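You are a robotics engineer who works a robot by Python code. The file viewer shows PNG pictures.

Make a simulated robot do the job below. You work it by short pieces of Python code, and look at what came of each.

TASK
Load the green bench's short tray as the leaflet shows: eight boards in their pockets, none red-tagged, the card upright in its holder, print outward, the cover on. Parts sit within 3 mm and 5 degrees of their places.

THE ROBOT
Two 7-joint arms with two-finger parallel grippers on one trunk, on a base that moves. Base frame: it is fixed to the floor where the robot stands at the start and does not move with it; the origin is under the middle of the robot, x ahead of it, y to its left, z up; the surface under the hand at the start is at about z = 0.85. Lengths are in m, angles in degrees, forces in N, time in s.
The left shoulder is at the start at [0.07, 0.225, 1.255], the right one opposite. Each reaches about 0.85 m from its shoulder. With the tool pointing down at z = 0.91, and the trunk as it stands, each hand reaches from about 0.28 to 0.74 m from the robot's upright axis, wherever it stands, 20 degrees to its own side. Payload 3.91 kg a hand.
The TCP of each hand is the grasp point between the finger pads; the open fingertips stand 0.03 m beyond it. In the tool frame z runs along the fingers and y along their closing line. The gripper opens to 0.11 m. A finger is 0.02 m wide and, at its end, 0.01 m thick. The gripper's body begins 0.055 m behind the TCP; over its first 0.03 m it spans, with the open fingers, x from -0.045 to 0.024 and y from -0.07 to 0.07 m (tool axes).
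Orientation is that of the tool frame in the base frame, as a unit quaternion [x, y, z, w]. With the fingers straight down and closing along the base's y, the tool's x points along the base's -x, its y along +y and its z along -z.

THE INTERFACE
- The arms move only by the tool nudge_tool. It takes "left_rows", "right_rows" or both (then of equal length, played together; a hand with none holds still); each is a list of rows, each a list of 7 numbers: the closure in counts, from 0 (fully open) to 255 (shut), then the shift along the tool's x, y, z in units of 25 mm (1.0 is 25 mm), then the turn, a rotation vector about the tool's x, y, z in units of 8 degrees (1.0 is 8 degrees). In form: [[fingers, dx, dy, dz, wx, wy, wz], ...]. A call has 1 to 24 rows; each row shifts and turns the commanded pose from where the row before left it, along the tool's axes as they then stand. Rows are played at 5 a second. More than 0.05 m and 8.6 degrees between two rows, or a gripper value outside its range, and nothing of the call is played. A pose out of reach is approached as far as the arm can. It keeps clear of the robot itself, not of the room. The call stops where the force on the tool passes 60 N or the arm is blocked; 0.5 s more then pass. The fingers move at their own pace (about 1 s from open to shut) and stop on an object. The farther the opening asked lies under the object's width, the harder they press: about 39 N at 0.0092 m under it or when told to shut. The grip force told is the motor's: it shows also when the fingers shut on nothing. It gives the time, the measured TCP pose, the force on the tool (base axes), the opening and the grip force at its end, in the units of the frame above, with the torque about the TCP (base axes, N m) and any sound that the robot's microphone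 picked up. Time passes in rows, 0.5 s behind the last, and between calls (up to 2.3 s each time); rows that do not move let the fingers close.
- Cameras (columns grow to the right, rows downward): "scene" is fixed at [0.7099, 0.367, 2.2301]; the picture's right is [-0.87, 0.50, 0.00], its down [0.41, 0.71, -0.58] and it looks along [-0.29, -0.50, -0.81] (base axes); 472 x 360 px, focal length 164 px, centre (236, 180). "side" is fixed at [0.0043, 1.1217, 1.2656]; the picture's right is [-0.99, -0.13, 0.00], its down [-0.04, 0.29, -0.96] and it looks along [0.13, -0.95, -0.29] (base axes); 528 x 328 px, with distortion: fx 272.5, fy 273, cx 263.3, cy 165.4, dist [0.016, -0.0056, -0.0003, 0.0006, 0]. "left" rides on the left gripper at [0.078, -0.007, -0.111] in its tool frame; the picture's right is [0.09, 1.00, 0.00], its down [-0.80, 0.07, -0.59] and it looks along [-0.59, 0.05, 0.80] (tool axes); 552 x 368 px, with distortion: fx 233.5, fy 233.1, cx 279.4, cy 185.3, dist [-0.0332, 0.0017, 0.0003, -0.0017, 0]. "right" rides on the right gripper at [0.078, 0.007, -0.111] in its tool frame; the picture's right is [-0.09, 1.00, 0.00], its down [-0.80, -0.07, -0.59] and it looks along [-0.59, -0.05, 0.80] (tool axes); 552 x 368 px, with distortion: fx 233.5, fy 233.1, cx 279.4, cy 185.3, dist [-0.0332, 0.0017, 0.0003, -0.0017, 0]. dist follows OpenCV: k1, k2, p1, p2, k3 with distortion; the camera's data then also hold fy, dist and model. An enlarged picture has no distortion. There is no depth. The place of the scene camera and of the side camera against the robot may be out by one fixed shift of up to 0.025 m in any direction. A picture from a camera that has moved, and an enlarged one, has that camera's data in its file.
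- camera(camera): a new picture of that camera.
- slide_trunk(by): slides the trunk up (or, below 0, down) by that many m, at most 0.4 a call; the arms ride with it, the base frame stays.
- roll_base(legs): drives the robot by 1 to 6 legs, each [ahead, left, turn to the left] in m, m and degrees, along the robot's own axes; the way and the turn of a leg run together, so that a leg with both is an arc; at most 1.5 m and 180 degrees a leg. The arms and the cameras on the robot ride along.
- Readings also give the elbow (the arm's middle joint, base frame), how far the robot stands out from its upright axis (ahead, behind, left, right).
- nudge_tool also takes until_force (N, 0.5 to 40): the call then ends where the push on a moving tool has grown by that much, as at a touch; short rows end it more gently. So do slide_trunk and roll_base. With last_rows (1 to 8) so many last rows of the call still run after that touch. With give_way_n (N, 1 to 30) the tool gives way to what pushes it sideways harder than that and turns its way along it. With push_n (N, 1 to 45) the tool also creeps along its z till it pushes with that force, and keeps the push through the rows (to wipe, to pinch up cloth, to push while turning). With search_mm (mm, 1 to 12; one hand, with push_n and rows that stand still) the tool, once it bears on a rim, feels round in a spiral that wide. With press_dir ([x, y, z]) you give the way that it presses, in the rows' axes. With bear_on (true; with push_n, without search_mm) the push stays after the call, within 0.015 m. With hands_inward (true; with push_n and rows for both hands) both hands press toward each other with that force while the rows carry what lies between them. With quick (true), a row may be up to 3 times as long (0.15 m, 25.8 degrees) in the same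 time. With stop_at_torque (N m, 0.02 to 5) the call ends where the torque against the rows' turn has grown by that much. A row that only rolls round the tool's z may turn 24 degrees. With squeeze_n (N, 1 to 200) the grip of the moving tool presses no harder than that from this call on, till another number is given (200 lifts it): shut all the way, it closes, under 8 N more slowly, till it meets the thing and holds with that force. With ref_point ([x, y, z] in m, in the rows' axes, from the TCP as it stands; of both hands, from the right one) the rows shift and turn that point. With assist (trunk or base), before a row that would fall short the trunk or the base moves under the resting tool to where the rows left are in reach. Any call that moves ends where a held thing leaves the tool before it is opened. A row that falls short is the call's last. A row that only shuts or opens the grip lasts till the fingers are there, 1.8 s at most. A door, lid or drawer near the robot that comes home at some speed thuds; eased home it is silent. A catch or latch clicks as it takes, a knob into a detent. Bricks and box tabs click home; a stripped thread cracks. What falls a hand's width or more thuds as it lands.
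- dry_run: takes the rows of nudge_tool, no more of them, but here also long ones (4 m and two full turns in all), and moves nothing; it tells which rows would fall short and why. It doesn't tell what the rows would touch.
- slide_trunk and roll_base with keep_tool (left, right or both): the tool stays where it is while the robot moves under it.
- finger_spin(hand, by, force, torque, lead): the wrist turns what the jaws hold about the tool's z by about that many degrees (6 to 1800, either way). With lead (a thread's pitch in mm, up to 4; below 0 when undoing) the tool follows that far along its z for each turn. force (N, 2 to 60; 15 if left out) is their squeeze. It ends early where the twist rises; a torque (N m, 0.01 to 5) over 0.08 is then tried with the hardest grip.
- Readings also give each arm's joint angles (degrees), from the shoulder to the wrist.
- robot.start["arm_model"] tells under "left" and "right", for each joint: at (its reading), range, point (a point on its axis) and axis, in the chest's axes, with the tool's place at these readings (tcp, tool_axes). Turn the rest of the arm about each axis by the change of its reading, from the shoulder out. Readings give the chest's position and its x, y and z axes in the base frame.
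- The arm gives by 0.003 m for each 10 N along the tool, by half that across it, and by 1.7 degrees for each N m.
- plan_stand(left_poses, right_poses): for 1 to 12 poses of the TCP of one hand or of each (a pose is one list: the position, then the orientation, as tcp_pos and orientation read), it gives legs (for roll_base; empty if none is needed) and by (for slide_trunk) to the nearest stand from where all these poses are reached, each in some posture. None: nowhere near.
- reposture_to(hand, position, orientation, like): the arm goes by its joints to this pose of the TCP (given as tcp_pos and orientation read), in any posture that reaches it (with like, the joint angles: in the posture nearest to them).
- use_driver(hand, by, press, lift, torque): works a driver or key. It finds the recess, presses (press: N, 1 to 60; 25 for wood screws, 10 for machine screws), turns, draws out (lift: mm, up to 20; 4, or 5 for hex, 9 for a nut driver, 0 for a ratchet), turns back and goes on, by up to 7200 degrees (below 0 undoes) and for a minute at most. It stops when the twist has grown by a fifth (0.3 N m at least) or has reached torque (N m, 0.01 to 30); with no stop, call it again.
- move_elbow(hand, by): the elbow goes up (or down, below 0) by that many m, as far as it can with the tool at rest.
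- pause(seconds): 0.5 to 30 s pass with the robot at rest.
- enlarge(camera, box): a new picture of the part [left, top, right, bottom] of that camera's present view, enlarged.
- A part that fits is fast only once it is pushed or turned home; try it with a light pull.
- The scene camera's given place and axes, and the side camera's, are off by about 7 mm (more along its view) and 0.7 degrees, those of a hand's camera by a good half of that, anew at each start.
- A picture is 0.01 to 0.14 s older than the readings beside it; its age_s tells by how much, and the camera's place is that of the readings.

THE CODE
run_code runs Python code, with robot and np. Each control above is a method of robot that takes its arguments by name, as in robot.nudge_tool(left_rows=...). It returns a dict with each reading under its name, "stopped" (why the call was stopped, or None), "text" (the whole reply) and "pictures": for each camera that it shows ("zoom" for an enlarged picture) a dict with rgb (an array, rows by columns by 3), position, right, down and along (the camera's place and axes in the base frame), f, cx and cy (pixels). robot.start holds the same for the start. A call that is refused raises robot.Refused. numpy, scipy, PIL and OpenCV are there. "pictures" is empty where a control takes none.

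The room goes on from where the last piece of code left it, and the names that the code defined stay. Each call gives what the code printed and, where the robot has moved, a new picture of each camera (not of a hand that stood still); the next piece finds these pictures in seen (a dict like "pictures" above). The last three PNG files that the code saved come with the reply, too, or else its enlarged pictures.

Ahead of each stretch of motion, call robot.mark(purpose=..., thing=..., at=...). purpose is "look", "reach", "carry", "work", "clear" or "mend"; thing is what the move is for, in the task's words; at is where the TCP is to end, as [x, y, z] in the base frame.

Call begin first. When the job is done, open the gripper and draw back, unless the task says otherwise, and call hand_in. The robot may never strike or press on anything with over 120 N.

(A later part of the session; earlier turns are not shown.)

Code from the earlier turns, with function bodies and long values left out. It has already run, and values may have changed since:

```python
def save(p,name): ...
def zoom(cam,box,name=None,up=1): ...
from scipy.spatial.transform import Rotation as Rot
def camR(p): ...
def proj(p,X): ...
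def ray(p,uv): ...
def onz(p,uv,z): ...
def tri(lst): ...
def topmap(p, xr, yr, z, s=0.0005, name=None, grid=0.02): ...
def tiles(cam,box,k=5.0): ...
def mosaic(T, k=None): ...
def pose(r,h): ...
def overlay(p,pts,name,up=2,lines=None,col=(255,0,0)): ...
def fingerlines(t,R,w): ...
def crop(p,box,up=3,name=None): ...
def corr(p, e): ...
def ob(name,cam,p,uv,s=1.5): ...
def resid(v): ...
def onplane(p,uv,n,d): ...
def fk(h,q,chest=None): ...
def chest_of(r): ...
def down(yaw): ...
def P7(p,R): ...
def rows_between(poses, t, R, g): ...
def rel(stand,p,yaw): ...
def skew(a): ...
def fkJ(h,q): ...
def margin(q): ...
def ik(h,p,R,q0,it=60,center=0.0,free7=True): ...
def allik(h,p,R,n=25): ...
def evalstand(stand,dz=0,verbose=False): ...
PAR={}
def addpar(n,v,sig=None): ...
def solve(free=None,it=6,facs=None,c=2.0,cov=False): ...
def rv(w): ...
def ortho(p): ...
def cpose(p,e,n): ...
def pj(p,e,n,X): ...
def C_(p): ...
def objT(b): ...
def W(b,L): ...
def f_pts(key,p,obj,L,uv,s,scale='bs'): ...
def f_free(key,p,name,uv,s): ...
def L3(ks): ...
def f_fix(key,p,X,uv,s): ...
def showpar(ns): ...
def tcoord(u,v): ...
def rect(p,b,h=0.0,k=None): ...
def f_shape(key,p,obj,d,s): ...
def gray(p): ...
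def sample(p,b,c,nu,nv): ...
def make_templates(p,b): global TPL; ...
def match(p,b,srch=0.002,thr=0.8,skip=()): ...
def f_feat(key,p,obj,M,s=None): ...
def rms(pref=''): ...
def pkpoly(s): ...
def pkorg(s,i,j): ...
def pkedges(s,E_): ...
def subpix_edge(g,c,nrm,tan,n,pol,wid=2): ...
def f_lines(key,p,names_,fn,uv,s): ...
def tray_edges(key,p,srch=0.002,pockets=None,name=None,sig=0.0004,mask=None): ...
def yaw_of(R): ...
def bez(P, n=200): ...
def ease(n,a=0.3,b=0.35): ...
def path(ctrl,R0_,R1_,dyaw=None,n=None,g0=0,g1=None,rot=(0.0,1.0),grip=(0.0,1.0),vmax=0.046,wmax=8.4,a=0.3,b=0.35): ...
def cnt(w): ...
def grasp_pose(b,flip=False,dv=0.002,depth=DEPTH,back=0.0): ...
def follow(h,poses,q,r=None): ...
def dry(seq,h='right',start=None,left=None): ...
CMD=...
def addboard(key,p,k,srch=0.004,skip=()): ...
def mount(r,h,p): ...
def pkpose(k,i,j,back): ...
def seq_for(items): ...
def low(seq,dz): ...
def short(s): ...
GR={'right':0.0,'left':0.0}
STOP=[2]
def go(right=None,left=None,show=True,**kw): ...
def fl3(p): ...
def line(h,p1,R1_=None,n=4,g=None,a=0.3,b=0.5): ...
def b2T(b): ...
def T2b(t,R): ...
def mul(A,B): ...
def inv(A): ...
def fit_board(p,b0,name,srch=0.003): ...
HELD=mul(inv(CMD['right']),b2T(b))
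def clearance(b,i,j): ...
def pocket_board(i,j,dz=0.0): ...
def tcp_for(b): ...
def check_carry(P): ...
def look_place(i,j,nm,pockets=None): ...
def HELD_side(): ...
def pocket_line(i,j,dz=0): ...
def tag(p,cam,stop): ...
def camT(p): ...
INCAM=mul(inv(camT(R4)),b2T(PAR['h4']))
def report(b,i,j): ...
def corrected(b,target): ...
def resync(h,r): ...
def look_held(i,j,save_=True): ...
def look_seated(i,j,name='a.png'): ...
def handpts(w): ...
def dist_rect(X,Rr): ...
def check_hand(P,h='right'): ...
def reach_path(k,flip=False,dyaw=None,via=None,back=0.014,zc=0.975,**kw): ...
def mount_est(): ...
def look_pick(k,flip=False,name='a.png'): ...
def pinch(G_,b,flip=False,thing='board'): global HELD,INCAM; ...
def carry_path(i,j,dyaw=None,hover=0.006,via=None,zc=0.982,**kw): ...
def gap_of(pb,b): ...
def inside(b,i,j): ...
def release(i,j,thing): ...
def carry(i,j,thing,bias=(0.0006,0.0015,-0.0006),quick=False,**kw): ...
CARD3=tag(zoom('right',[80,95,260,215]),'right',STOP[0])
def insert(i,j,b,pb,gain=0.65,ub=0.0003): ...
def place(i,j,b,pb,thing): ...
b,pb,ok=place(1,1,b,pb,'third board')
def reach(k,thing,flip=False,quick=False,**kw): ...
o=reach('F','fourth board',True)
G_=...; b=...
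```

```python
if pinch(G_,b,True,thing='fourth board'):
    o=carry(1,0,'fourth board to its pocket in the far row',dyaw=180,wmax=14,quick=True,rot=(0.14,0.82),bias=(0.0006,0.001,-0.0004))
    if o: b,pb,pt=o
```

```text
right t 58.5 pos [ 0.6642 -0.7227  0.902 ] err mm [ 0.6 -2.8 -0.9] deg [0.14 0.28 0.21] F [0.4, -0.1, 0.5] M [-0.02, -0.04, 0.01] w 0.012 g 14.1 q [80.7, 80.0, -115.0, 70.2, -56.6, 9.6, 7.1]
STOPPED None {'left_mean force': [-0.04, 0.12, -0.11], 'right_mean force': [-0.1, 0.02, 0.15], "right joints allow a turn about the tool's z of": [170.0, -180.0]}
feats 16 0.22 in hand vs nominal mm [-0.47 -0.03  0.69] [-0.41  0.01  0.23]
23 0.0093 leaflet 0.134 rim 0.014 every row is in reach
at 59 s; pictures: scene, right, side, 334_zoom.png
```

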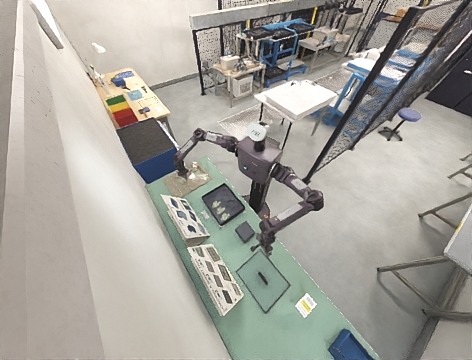

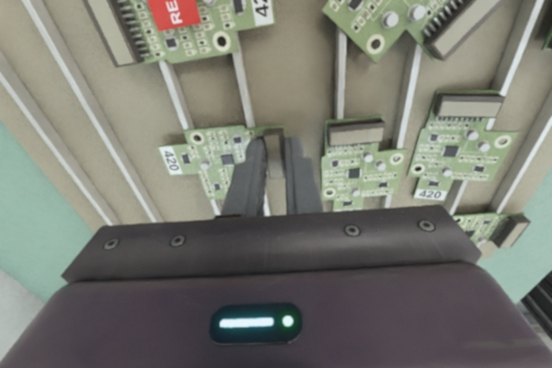

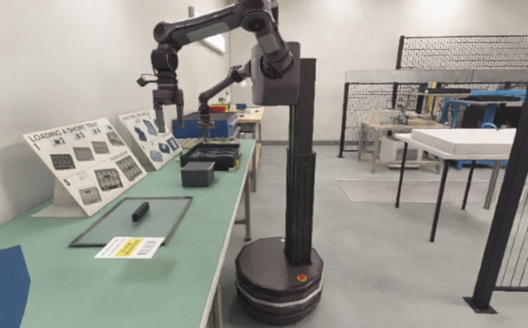

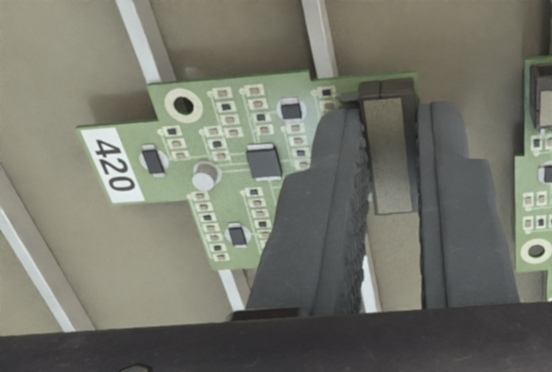

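```python
def carry_path(i,j,dyaw=None,hover=0.006,via=None,zc=0.985,**kw):
    t,R=CMD['right']; p,Rp=tcp_for(pocket_board(i,j,hover)); d=p-t; up=np.array([0,0,1.0])
    mid=[np.r_[v,zc] for v in via] if via else [np.r_[t[:2]+d[:2]*0.5,zc+0.008]]
    ctrl=[t,t+up*0.035,np.r_[t[:2]+(mid[0][:2]-t[:2])*0.1,zc]]+mid+[np.r_[p[:2],zc+0.004],p+[0,0,0.034],p]
    return path(ctrl,R,Rp,dyaw=dyaw,g0=255,rot=kw.pop('rot',(0.16,0.84)),a=0.25,b=0.3,**kw)
P=carry_path(1,0,dyaw=180,wmax=15,rot=(0.14,0.80)); print(len(P),check_carry(P))
for q in P: print(q[0],round(yaw_of(q[1])))
o=carry(1,0,'fourth board to its pocket in the far row',dyaw=180,wmax=15,quick=True,rot=(0.14,0.80),bias=(0.0006,0.001,-0.0004))
if o: b,pb,pt=o
```

```text
22 0.02140423932538238
[ 0.6636 -0.7199  0.9072] 96
[ 0.6634 -0.7192  0.9185] 96
[ 0.6626 -0.716   0.9356] 96
[ 0.6601 -0.7061  0.9551] 100
[ 0.6553 -0.6872  0.9707] 110
[ 0.6493 -0.6634  0.9797] 123
[ 0.643  -0.6385  0.9848] 138
[ 0.6367 -0.6132  0.9878] 152
[ 0.6302 -0.5878  0.9895] 167
[ 0.6238 -0.5624  0.9905] -179
[ 0.6174 -0.5369  0.991 ] -164
[ 0.611  -0.5115  0.9911] -150
[ 0.6046 -0.486   0.991 ] -135
[ 0.5981 -0.4606  0.9904] -121
[ 0.5917 -0.4352  0.9891] -106
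[ 0.5853 -0.4099  0.9868] -93
[ 0.5792 -0.3857  0.9825] -85
[ 0.5742 -0.3656  0.9728] -84
[ 0.5721 -0.3575  0.9555] -84
[ 0.5718 -0.3564  0.9405] -84
[ 0.5718 -0.3563  0.9309] -84
[ 0.5718 -0.3563  0.9271] -84
22 0.021 leaflet 0.136 rim 0.014 every row is in reach
right t 63.9 pos [ 0.5721 -0.3567  0.9259] err mm [-0.3 -1.4 -0.8] deg [-0.09  0.01  0.14] F [0.1, 0.8, -0.9] M [0.0, 0.02, 0.0] w 0.012 g 14.0 q [86.3, 51.2, -114.2, 108.1, -64.8, -10.6, -111.5]
STOPPED None {"right joints allow a turn about the tool's z of": [290.0, -60.0]}
edges 55 {'te24': 0.48} feats 14 0.37
n_right_24 [ 0.01  0.1  -0.15] [ 0.  -0.7 -0.2]
rel. pocket: end mm [-1.22  0.86  5.16] mid [-1.19  0.73  5.06] yaw,pitch,roll [ 0.17 -0.05  0.35] clear 0.65
slip [0.17 0.2  0.3 ] [ 0.38 -0.05 -0.04]
at 64 s; pictures: scene, right, side, a.png
```

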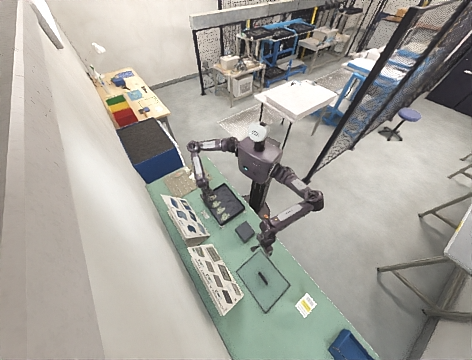

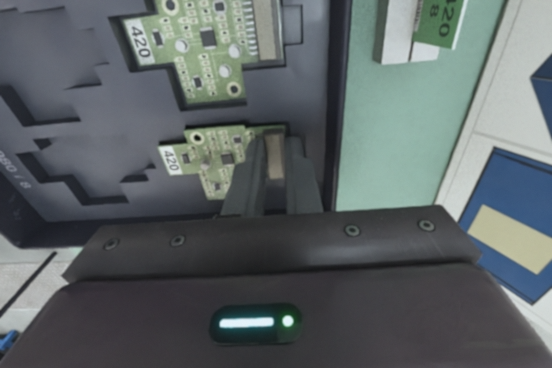

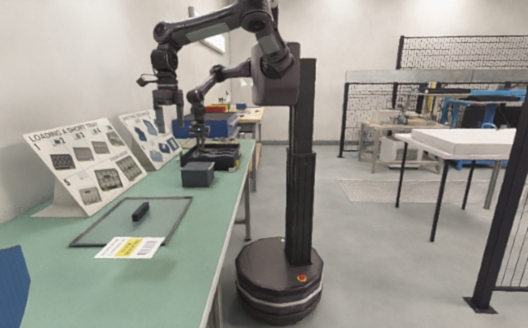

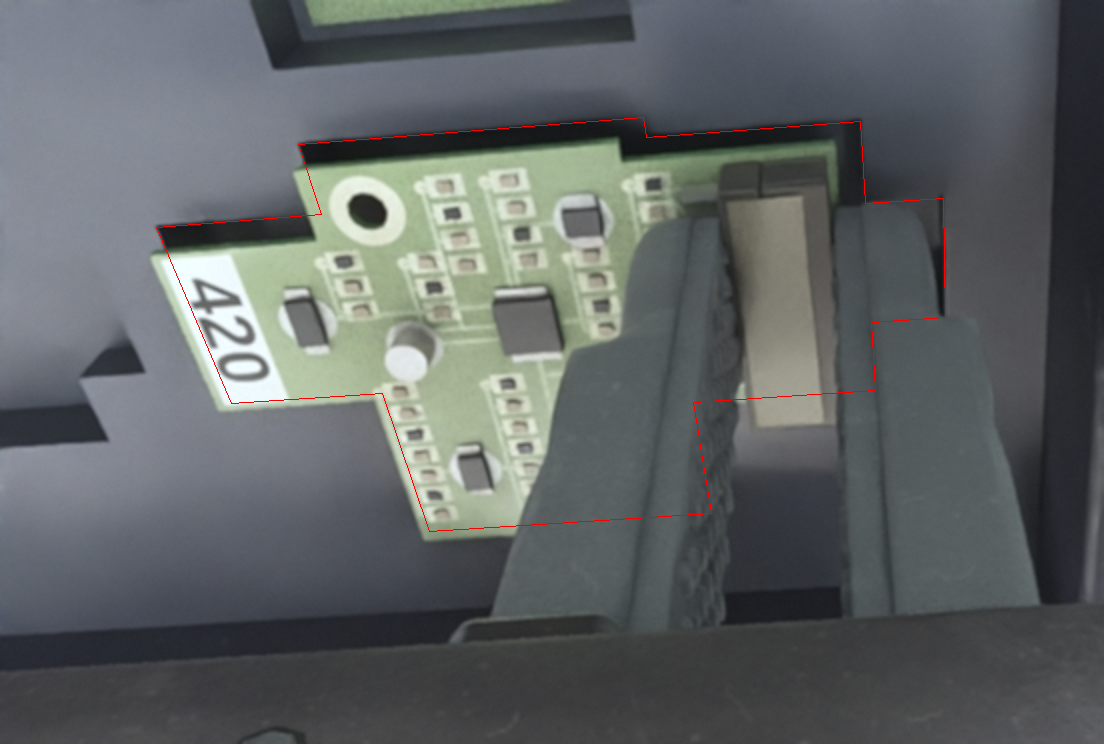

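```python
CARD4=tag(zoom('right',[360,0,480,80]),'right',STOP[0]); save(crop(CARD4,(0,0,552,368),2),'c.png')
b,pb,pt=insert(1,0,b,pb,gain=0.75)
if inside(b,1,0): release(1,0,'fourth board')
```

```text
right t 65.1 pos [ 0.5747 -0.3554  0.9189] err mm [ 1.1  0.3 -0.3] deg [-0.17  0.31  0.26] F [0.1, -0.7, 0.1] M [0.01, -0.01, -0.01] w 0.012 g 13.6 q [85.4, 50.2, -114.4, 106.5, -64.3, -10.6, -112.0]
STOPPED None {"right joints allow a turn about the tool's z of": [290.0, -70.0]}
edges 60 {'te25': 0.39} feats 14 0.31
n_right_25 [-0.13  0.03 -0.12] [-0.4 -0.5  0.8]
rel. pocket: end mm [ 0.56  0.01 -2.36] mid [ 0.59 -0.14 -2.17] yaw,pitch,roll [ 0.19  0.22 -0.12] clear 0.84
slip [0.21 0.26 0.47] [ 0.38 -0.11 -0.03]
right t 65.9 pos [ 0.5742 -0.3549  0.9193] err mm [0.6 0.8 0.1] deg [-0.33  0.3   0.26] F [0.1, 0.2, -0.8] M [-0.01, 0.0, -0.02] w 0.0224 g 0.1 q [85.5, 50.1, -114.4, 106.5, -64.5, -10.5, -111.9]
STOPPED None {'left_mean force': [-0.03, -0.03, 0.37], 'right_mean force': [0.28, -0.14, -0.14], "right joints allow a turn about the tool's z of": [290.0, -70.0]}
edges 63 feats 12 0.43
rel. pocket: end mm [ -0.13   0.07 -10.  ] mid [-0.11 -0.04 -9.85] yaw,pitch,roll [0.13 0.21 0.09] clear 1.35
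at 66 s; pictures: scene, right, side, c.png, a.png, b.png
```

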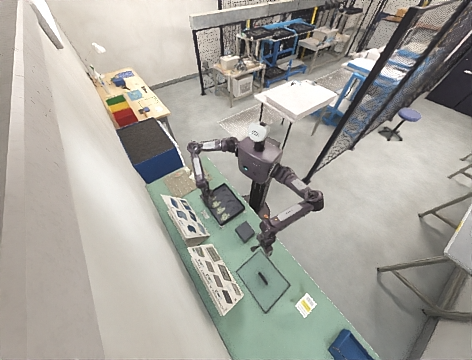

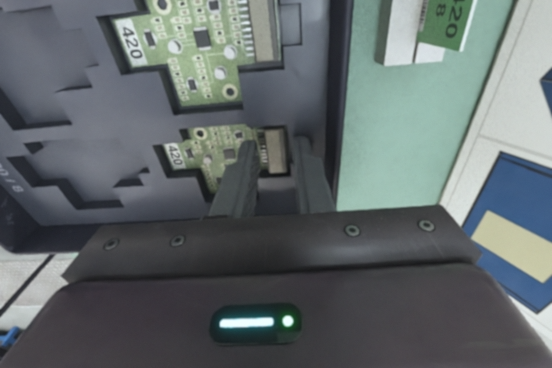

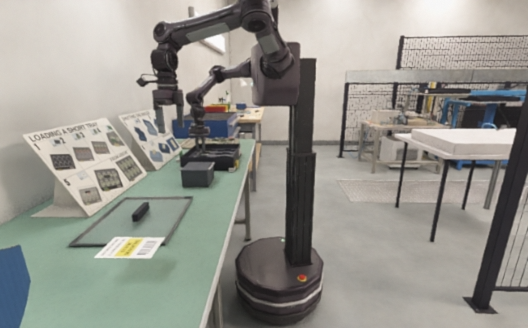

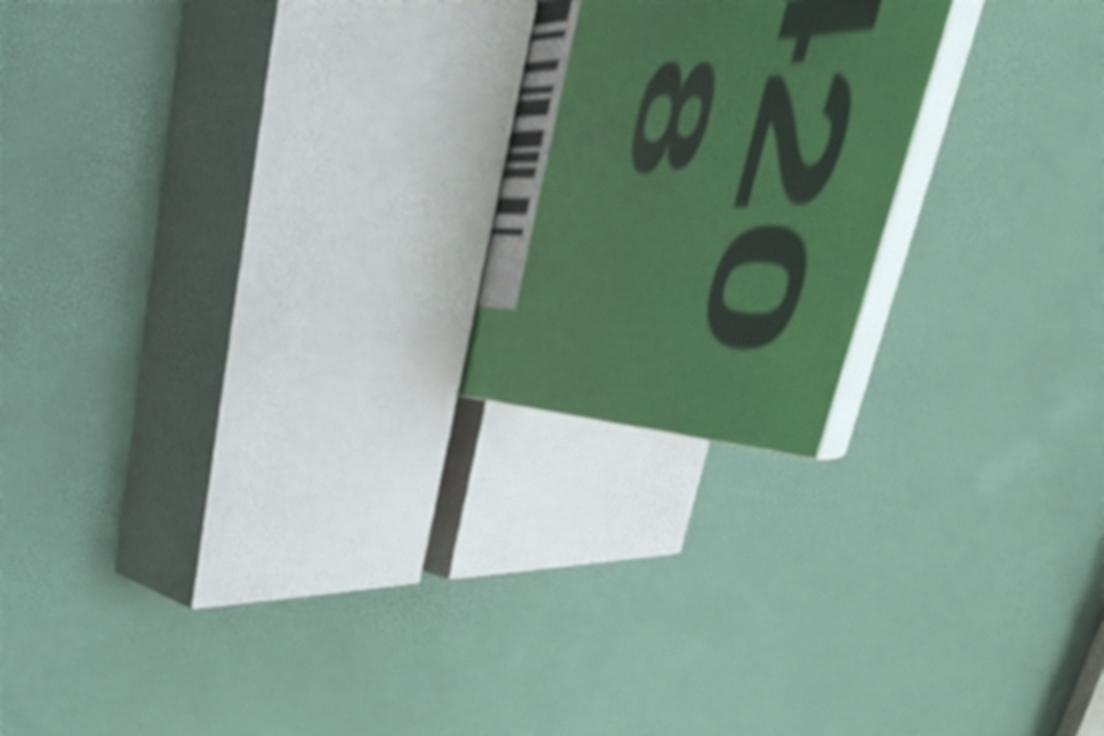

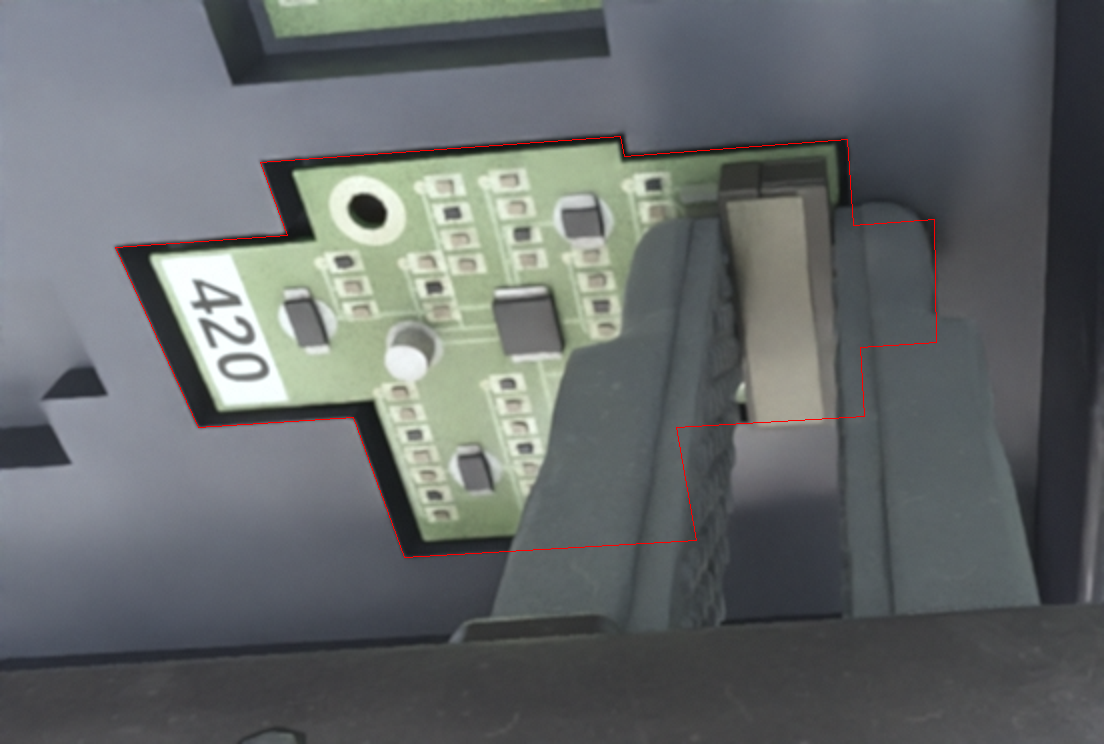

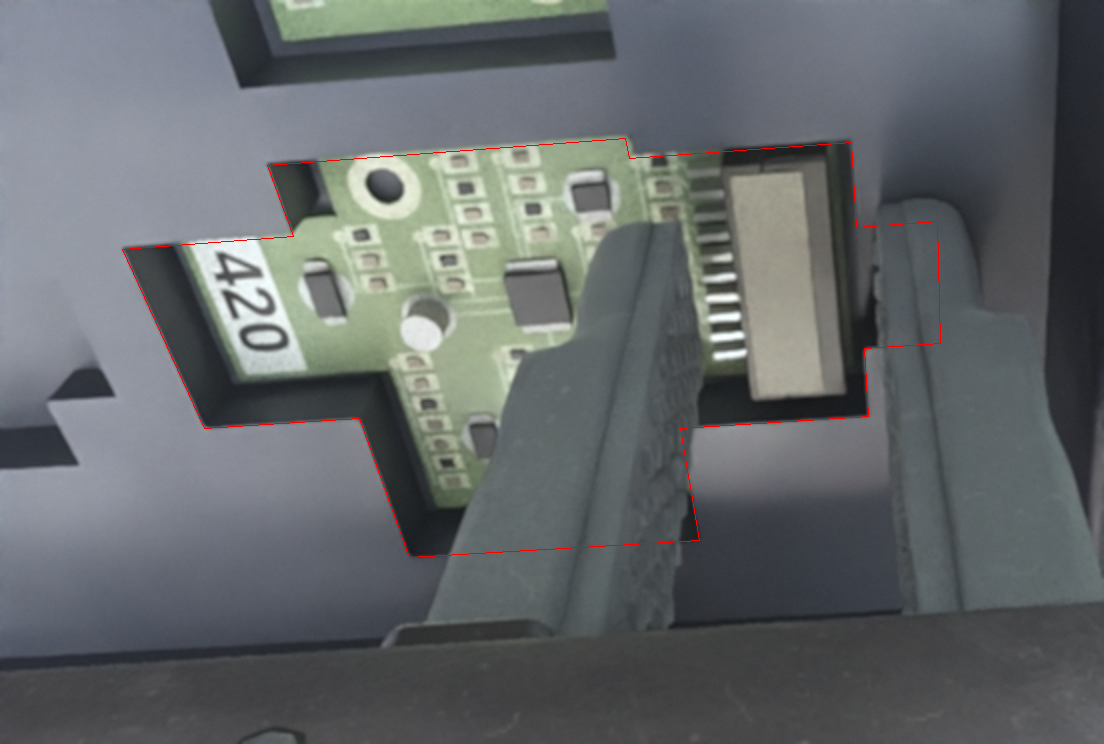

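```python
def reach_path(k,flip=False,dyaw=None,via=None,back=0.014,zc=0.978,**kw):
    t,R=CMD['right']; p,Rg=grasp_pose(PAR['b'+k],flip,back=back); ax=Rg.apply([0,0,-1]); d=p-t
    mid=[np.r_[v,zc] for v in via] if via else [np.r_[t[:2]+d[:2]*0.5,zc+0.005]]
    pe=p+ax*0.04; pe[2]=max(pe[2],0.955)
    ctrl=[t,t+[0,0,0.033],np.r_[t[:2]+(mid[0][:2]-t[:2])*0.04,zc+0.003]]+mid+[pe+np.r_[(mid[-1][:2]-pe[:2])*0.1,0],p+ax*0.018,p]
    return path(ctrl,R,Rg,dyaw=dyaw,g0=GR['right'],rot=kw.pop('rot',(0.18,0.88)),a=0.25,b=0.3,**kw)
P=reach_path('D',dyaw=-42)
for q in P: print(q[0],round(yaw_of(q[1])))
o=reach('D','fifth board',dyaw=-42)
if o: G_,b=o
```

```text
[ 0.5736 -0.3559  0.93  ] -84
[ 0.5736 -0.3629  0.9567] -84
[ 0.5734 -0.3976  0.9741] -84
[ 0.5731 -0.4414  0.9792] -88
[ 0.5728 -0.4858  0.9807] -93
[ 0.5725 -0.5301  0.9802] -98
[ 0.5722 -0.5745  0.9783] -103
[ 0.572  -0.6187  0.975 ] -108
[ 0.5717 -0.6628  0.9704] -113
[ 0.5714 -0.7067  0.9641] -118
[ 0.5711 -0.7485  0.9556] -123
[ 0.5709 -0.782   0.9434] -126
[ 0.5708 -0.7975  0.9257] -126
[ 0.5708 -0.7987  0.9166] -126
14 leaflet 0.132 rim 0.006 every row is in reach
right t 69.8 pos [ 0.5726 -0.7986  0.9126] err mm [ 1.8  0.1 -4. ] deg [0.08 0.19 0.15] F [-0.9, 0.9, -0.7] M [-0.02, 0.0, -0.04] w 0.0224 g 0.0 q [87.7, 98.5, -120.1, 78.3, -58.2, 6.7, -143.0]
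STOPPED None {"right joints allow a turn about the tool's z of": [330.0, -30.0]}
feats 14 0.28 board moved [-1.1 -0.  -0.6] [0.  0.1 0.1] | tool rel. grasp mm [  0.79   2.16 -10.95] [ 0.2   0.18 -0.23]
at 70 s; pictures: scene, right, side, a.png
```

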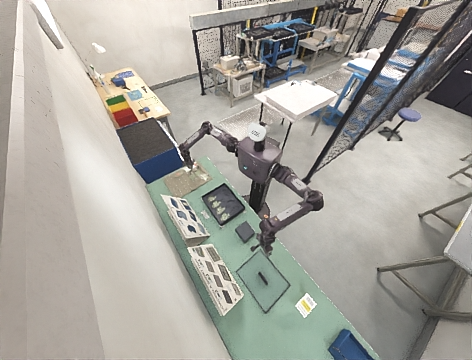

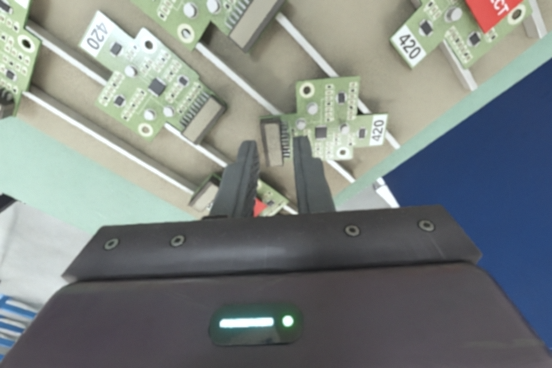

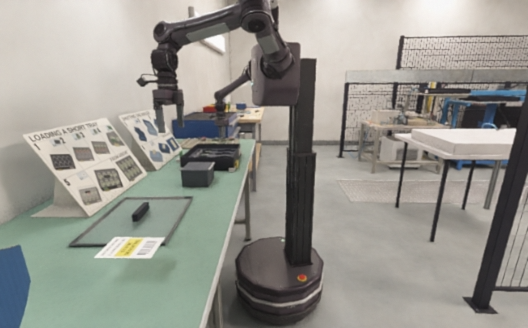

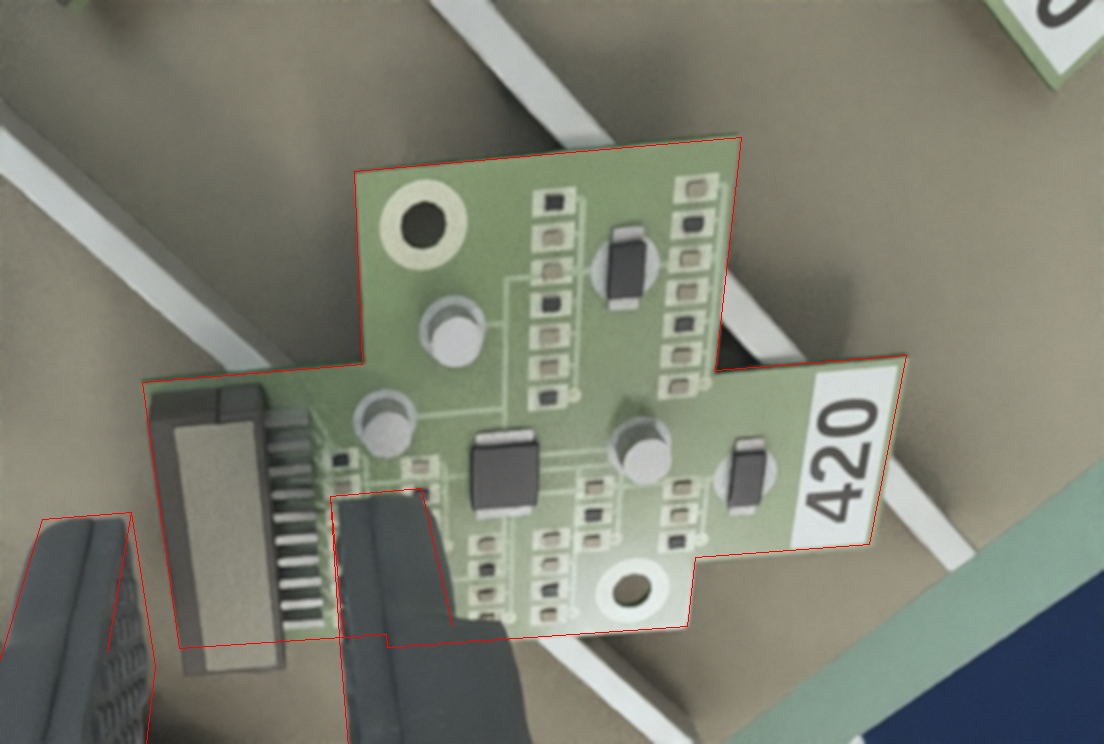

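```python
def pinch(G_,b,flip=False,thing='board',k=None):
    global INCAM,HELD
    p,Rg=G_; robot.mark(purpose='reach',thing=thing,at=fl3(p))
    r=go(right=line('right',p,Rg,3)); G2,b2=look_pick(k,flip); d=mul(inv(CMD['right']),G2)
    rows=[]
    if abs(d[0][2])>0.0009 or abs(d[0][1])>0.0015 or abs(d[0][0])>0.003: rows=[(G2[0],Rg,GR['right'])]*2; p=G2[0]
    r=go(right=rows+[(p,Rg,255)],squeeze_n=16)
    s=STOP[0]; pb=tag(zoom('right',[215,75,420,212] if not flip else [130,100,335,237]),'right',s)
    t_,R_=grasp_pose(np.zeros(6),flip); nominal=inv((t_,R_))
    b2,n_,e_=fit_board(pb,T2b(*mul(mul(camT(pb),inv(mount_est())),nominal)),'c%d'%s,0.004)
    INCAM=mul(inv(camT(pb)),b2T(b2)); HELD=mul(mount_est(),INCAM); d=mul(inv(nominal),HELD)
    print('feats',n_,e_,'in hand vs nominal mm',np.round(d[0]*1000,2),np.round(d[1].as_euler('ZYX',degrees=True),2))
    return 0.0115<r['right_width']<0.0136 and not r['stopped'] and abs(d[0][2])<0.002
if pinch(G_,b,thing='fifth board',k='D'):
    o=carry(0,3,'fifth board to its pocket in the near row',dyaw=-138,wmax=11,quick=True,rot=(0.14,0.82))
    if o: b,pb,pt=o
```

```text
right t 70.7 pos [ 0.5702 -0.8     0.9032] err mm [ 1.6 -1.9 -2.4] deg [0.35 0.24 0.38] F [0.9, 0.0, 0.2] M [0.0, 0.01, 0.0] w 0.0224 g 0.1 q [86.7, 97.7, -121.6, 78.0, -55.8, 7.4, -142.2]
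STOPPED None {"right joints allow a turn about the tool's z of": [320.0, -30.0]}
feats 14 0.42 board moved [-0.2  0.7 -0.4] [-0.   0.1 -0. ] | tool rel. grasp mm [-0.99 -0.12 -1.25] [ 0.21  0.07 -0.19]
right t 72.6 pos [ 0.5711 -0.7994  0.9023] err mm [ 1.8 -2.1 -2.1] deg [ 0.3   0.08 -0.08] F [0.6, 0.9, 1.0] M [-0.03, -0.07, 0.01] w 0.0121 g 14.0 q [86.5, 97.5, -121.7, 78.1, -55.3, 7.3, -141.4]
STOPPED None {'left_mean force': [0.04, 0.09, -0.16], 'right_mean force': [-0.08, 0.29, 0.2], "right joints allow a turn about the tool's z of": [320.0, -30.0]}
feats 16 0.32 in hand vs nominal mm [-0.14  0.56  0.07] [-0.23  0.1  -0.05]
22 0.0361 leaflet 0.222 rim 0.030 every row is in reach
right t 78.1 pos [ 0.4371 -0.1545  0.9268] err mm [-0.7 -1.7 -0.2] deg [0.03 0.02 0.32] F [-1.0, 0.0, -0.8] M [0.01, -0.01, 0.01] w 0.0121 g 13.7 q [85.7, 8.9, -114.4, 102.1, -66.1, -9.6, 105.4]
STOPPED None {"right joints allow a turn about the tool's z of": [70.0, -300.0]}
edges 24 {'te30': 0.19} feats 18 0.37
n_right_30 [-0.04  0.12 -0.13] [ 1.4 -0.7  0. ]
rel. pocket: end mm [-2.48 -0.1   3.97] mid [-2.42 -0.41  3.98] yaw,pitch,roll [0.41 0.02 0.02] clear -0.69
slip [ 0.03 -0.06  0.13] [ 0.01 -0.06 -0.1 ]
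at 78 s; pictures: scene, right, side, a.png
```

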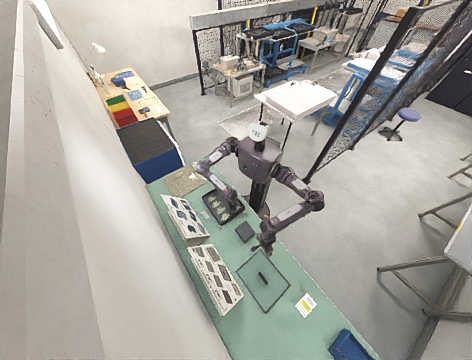

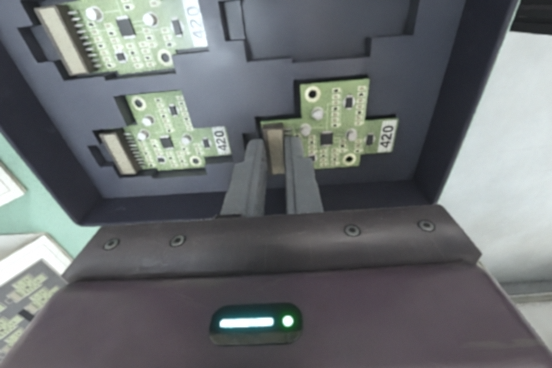

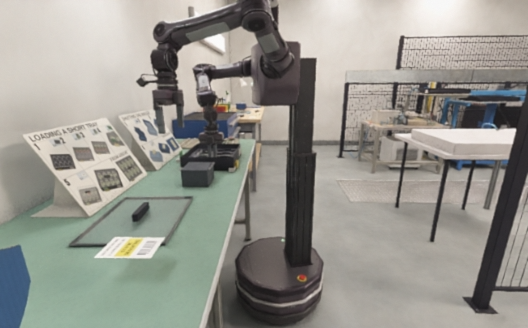

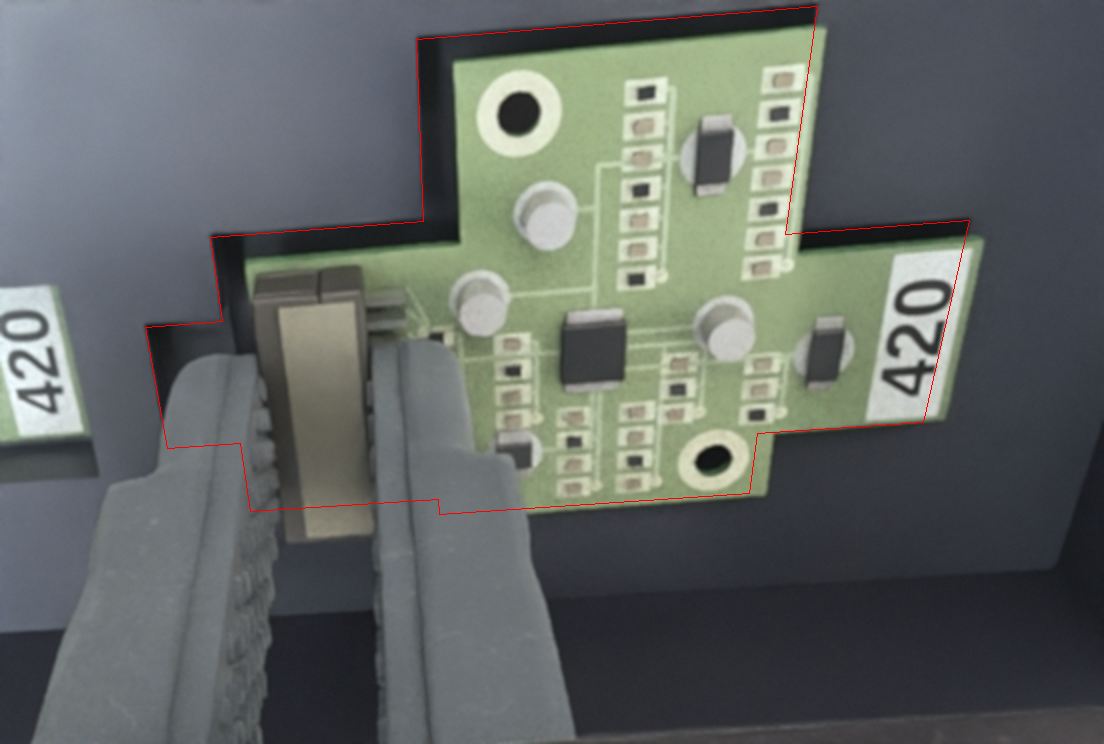

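```python
def traybox(i,side):
    if i==1: return [200,0,552,215] if side>0 else [0,0,352,215]
    return [10,0,450,215] if side>0 else [100,0,545,215]
def look_held(i,j,save_=True):
    s=STOP[0]; side=HELD_side()
    pb=tag(zoom('right',[215,75,420,212] if side>0 else [130,100,335,237]),'right',s); pt=tag(mosaic(tiles('right',traybox(i,side),3.6)),'right',s)
    for s_ in (0.004,0.0015): n1=tray_edges('te%d'%s,pt,s_); solve(free=[pb['stop']])
    b,n_,e_=fit_board(pb,T2b(*mul(camT(pb),INCAM)),'h%d'%s); print('edges',n1,rms('te%d'%s),'feats',n_,e_); report(b,i,j)
    d=mul(inv(INCAM),mul(inv(camT(pb)),b2T(b))); print('slip',np.round(d[0]*1000,2),np.round(np.degrees(d[1].as_rotvec()),2))
    if save_: overlay(C_(pb),[],'a.png',2,[pocket_line(i,j)])
    return b,pb,pt
def look_seated(i,j,name='a.png'):
    s=STOP[0]; side=HELD_side()
    pb=tag(zoom('right',[215,75,420,212] if side>0 else [130,100,335,237]),'right',s); pt=tag(mosaic(tiles('right',traybox(i,side),3.6)),'right',s)
    for s_ in (0.004,0.0015): n1=tray_edges('te%d'%s,pt,s_); solve(free=[pb['stop']])
    b,n_,e_=fit_board(pb,pocket_board(i,j,-0.009),'s%d%d'%(i,j),0.005); print('edges',n1,'feats',n_,e_); report(b,i,j)
    overlay(C_(pb),[],name,2,[pocket_line(i,j)])
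b,pb,pt=look_held(0,3)
b,pb,ok=place(0,3,b,pb,'fifth board'); print(ok)
```

```text
edges 56 {'te30': 0.21} feats 18 0.34
rel. pocket: end mm [-2.49 -0.08  4.03] mid [-2.43 -0.41  3.98] yaw,pitch,roll [ 0.42 -0.06  0.03] clear -0.71
slip [ 0.03 -0.06  0.11] [ 0.01 -0.05 -0.1 ]
right t 78.9 pos [ 0.439  -0.1542  0.9261] err mm [-1.  -1.7 -0.3] deg [-0.03  0.06  0.13] F [-0.3, -1.0, 0.0] M [0.01, 0.0, 0.03] w 0.0121 g 14.2 q [85.6, 9.1, -114.3, 101.9, -66.2, -9.5, 105.5]
STOPPED None {"right joints allow a turn about the tool's z of": [70.0, -300.0]}
edges 57 {'te31': 0.37} feats 18 0.35
rel. pocket: end mm [-0.52 -0.88  3.57] mid [-0.53 -0.83  3.59] yaw,pitch,roll [-0.07  0.03 -0.  ] clear 0.64
slip [ 0.02 -0.03  0.04] [ 0.02 -0.02 -0.1 ]
right t 80.1 pos [ 0.4398 -0.1536  0.9194] err mm [-0.6 -1.7 -0.2] deg [-0.04  0.08  0.09] F [0.3, -0.1, -0.3] M [-0.02, -0.02, 0.03] w 0.0121 g 13.8 q [84.9, 8.8, -114.8, 100.9, -65.5, -10.0, 104.9]
STOPPED None {"right joints allow a turn about the tool's z of": [70.0, -300.0]}
edges 63 {'te32': 0.16} feats 19 0.38
rel. pocket: end mm [ 0.13 -0.4  -3.04] mid [ 0.11 -0.3  -3.03] yaw,pitch,roll [-0.13 -0.02 -0.13] clear 1.21
slip [ 0.03 -0.04  0.06] [-0.1  -0.04 -0.13]
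right t 80.9 pos [ 0.4407 -0.1536  0.9186] err mm [ 0.3 -1.7 -1. ] deg [-0.04  0.08  0.09] F [0.3, 0.1, 0.8] M [0.02, 0.0, 0.0] w 0.0221 g 0.1 q [84.8, 8.7, -114.8, 100.7, -65.6, -9.9, 104.8]
STOPPED None {'left_mean force': [-0.06, -0.07, -0.11], 'right_mean force': [-0.04, 0.27, -0.21], "right joints allow a turn about the tool's z of": [70.0, -300.0]}
edges 69 feats 15 0.58
rel. pocket: end mm [ 0.23  0.18 -9.66] mid [ 0.21  0.26 -9.57] yaw,pitch,roll [-0.11  0.06 -0.35] clear 1.29
True
at 81 s; pictures: scene, right, side, a.png, b.png
```

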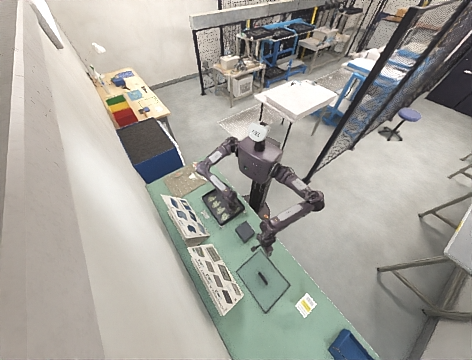

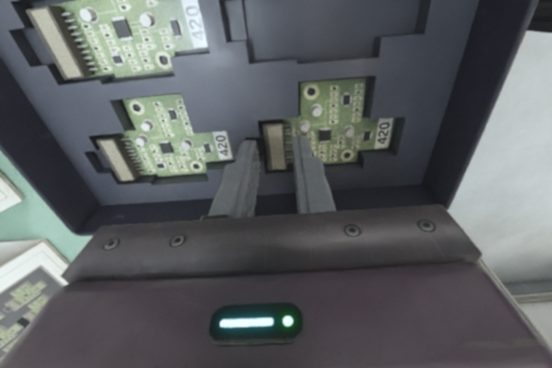

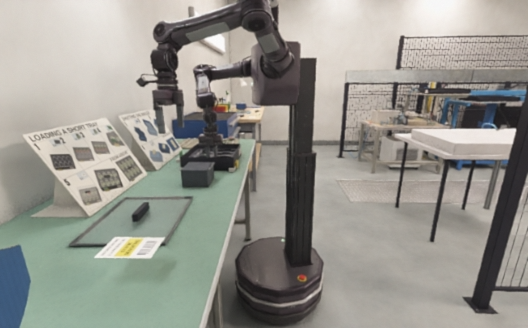

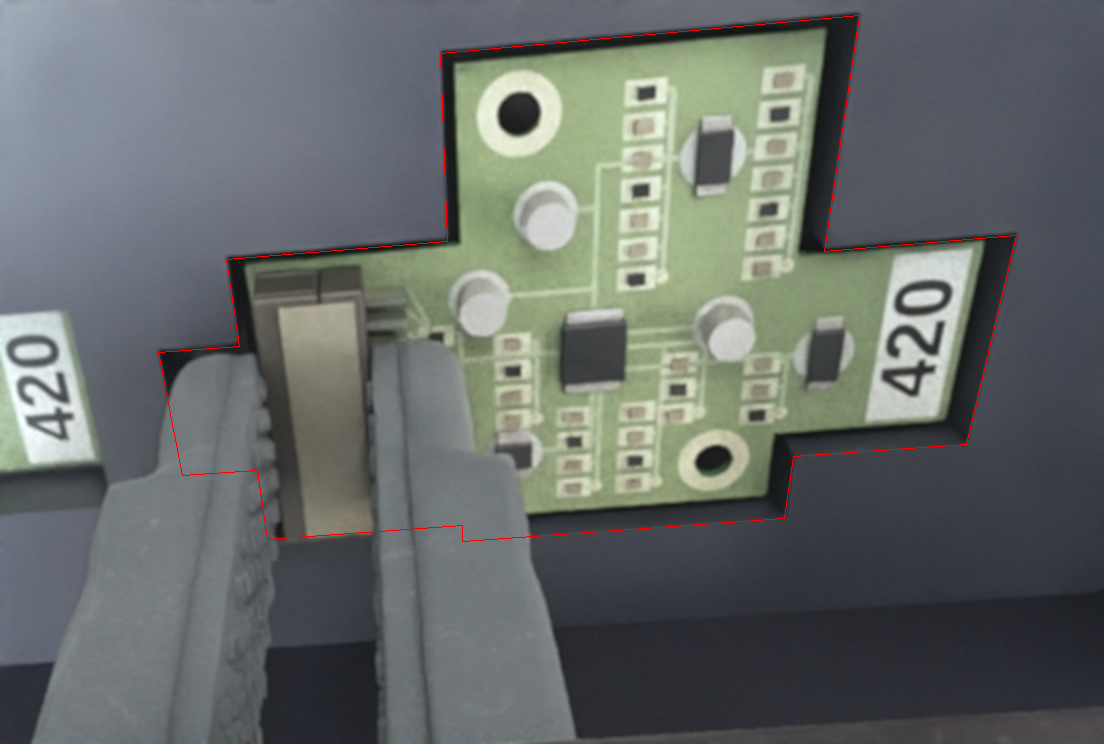

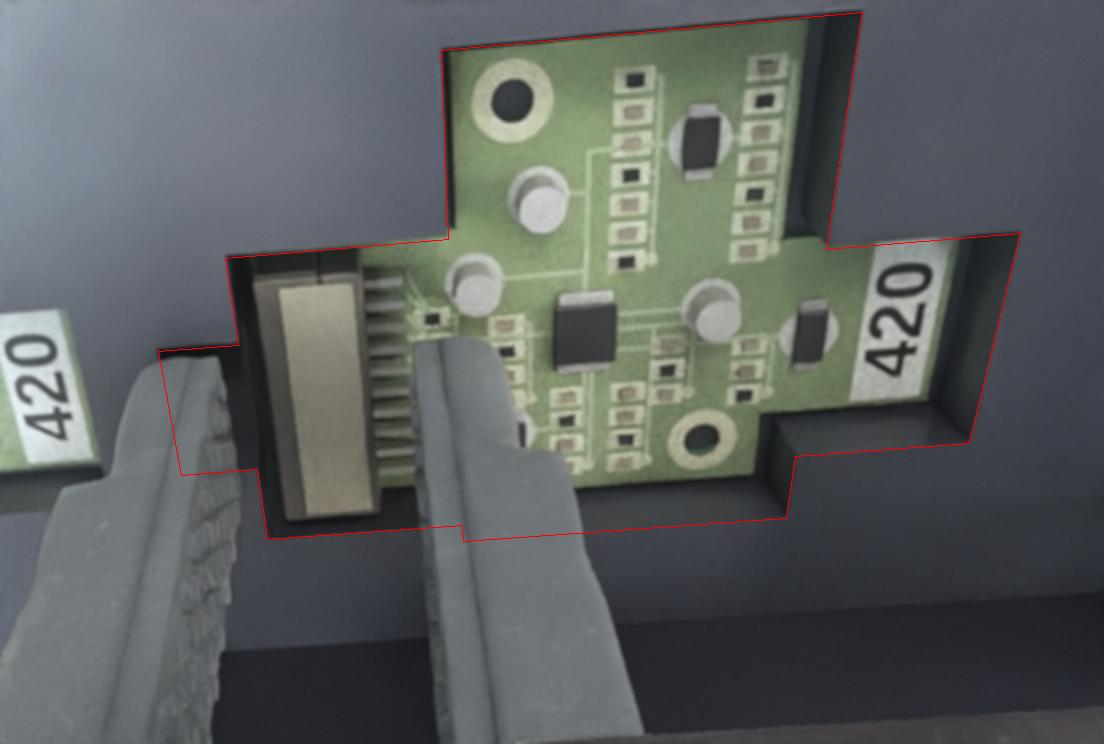

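```python
for k,i,j in (('C',0,2),('B',0,1),('A',0,0)):
    print(k,short(dry([(CMD['right'][0]+[0,0,0.06],CMD['right'][1]),grasp_pose(PAR['b'+k],k in 'AF',back=0.06)]+seq_for([(k,i,j)]),start=CMD['right'])))
o=reach('C','sixth board',dyaw=-89,back=0.016)
if o: G_,b=o
```

```text
C every row is in reach
B every row is in reach
A every row is in reach
18 leaflet 0.195 rim 0.029 every row is in reach
right t 85.7 pos [ 0.6155 -0.7388  0.9166] err mm [-0.  -2.6 -2. ] deg [-0.07  0.03  0.03] F [0.3, 0.5, -0.3] M [0.0, -0.01, 0.01] w 0.0221 g 0.1 q [84.9, 91.3, -115.6, 81.4, -59.4, 4.4, 94.0]
STOPPED None {"right joints allow a turn about the tool's z of": [70.0, -260.0]}
feats 19 0.29 board moved [ 0.1 -0.8 -0.8] [0.  0.3 0.1] | tool rel. grasp mm [  0.86  -1.01 -14.8 ] [ 0.24  0.03 -0.04]
at 86 s; pictures: scene, right, side, a.png
```

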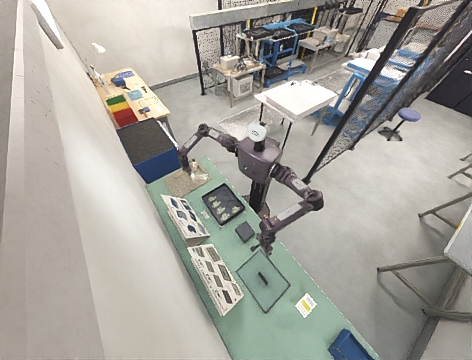

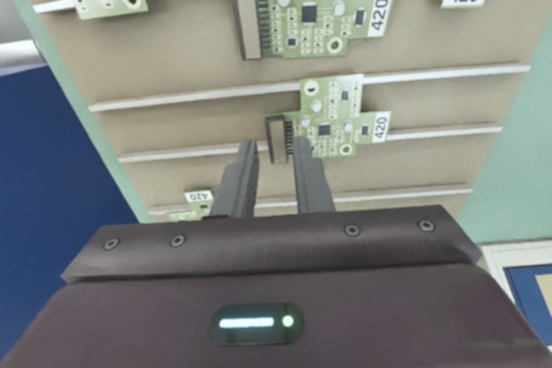

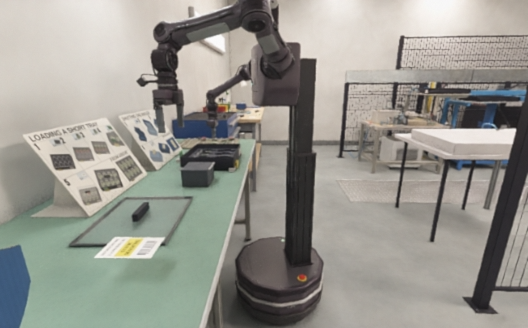

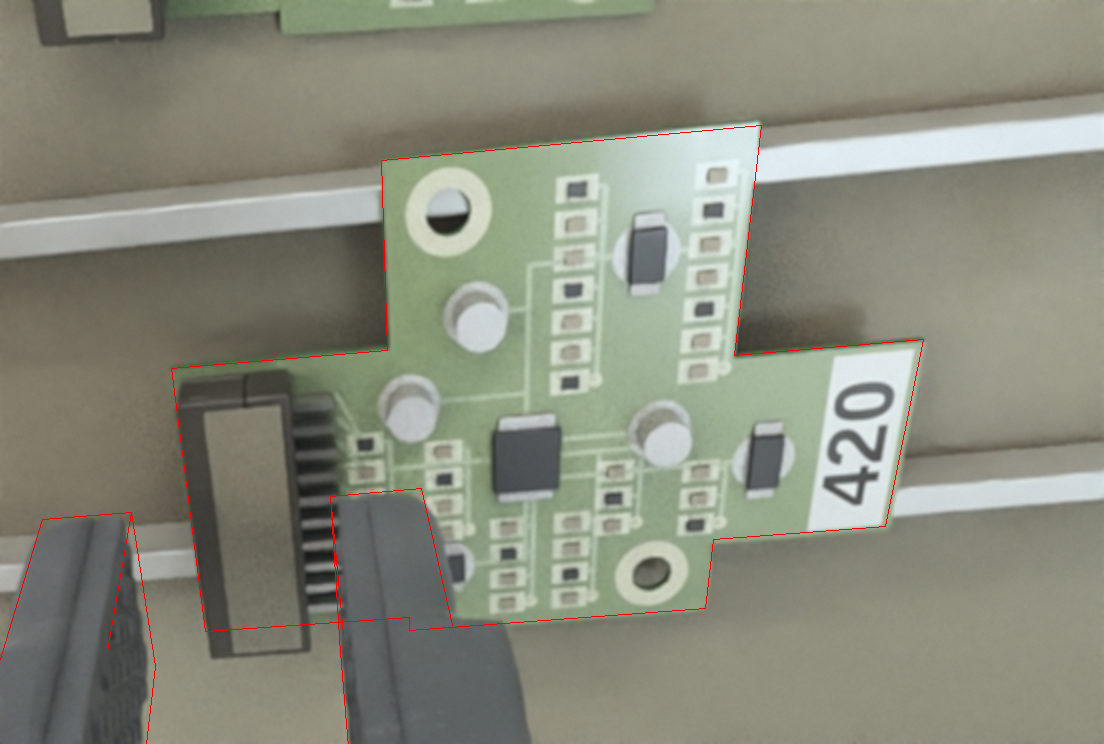

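```python
if pinch(G_,b,thing='sixth board',k='C'):
    o=carry(0,2,'sixth board to its pocket in the near row',dyaw=89,bias=(0.0022,0.0018,0.0))
    if o: b,pb,pt=o
```

```text
right t 86.7 pos [ 0.6168 -0.7362  0.9033] err mm [ 0.5 -1.2 -0.6] deg [-0.31  0.04  0.07] F [0.6, -0.2, -0.5] M [0.0, 0.02, -0.01] w 0.0221 g 0.0 q [83.0, 89.6, -116.8, 80.3, -56.4, 5.2, 95.0]
STOPPED None {"right joints allow a turn about the tool's z of": [70.0, -260.0]}
feats 17 0.34 board moved [-0.1  0.5 -2.2] [0.  0.2 0. ] | tool rel. grasp mm [ 0.2   0.82 -0.66] [ 0.22  0.05 -0.08]
right t 87.8 pos [ 0.6168 -0.7363  0.9033] err mm [ 0.5 -1.3 -0.6] deg [0.26 0.07 0.18] F [-0.1, -0.8, -0.7] M [-0.02, 0.01, -0.05] w 0.0124 g 13.5 q [82.9, 89.6, -116.7, 79.9, -56.3, 5.9, 94.7]
STOPPED None {'left_mean force': [0.06, -0.21, -0.15], 'right_mean force': [-0.23, -0.05, 0.11], "right joints allow a turn about the tool's z of": [70.0, -260.0]}
feats 19 0.33 in hand vs nominal mm [-0.15 -0.01 -0.35] [-0.39  0.16  0.21]
19 0.0364 leaflet 0.206 rim 0.043 every row is in reach
right t 92.8 pos [ 0.4455 -0.224   0.9276] err mm [-1.5 -0.6 -0.4] deg [-0.05  0.09  0.16] F [0.3, -0.8, -0.2] M [-0.01, 0.0, 0.01] w 0.0124 g 13.0 q [85.2, 22.6, -114.4, 113.2, -67.5, -14.4, 102.3]
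STOPPED None {"right joints allow a turn about the tool's z of": [70.0, -290.0]}
edges 62 {'te37': 0.37} feats 18 0.33
rel. pocket: end mm [-1.12  0.56  5.01] mid [-1.09  0.42  5.04] yaw,pitch,roll [ 0.19 -0.   -0.19] clear 0.75
slip [ 0.04 -0.03  0.23] [-0.06 -0.11 -0.05]
at 93 s; pictures: scene, right, side, a.png
```

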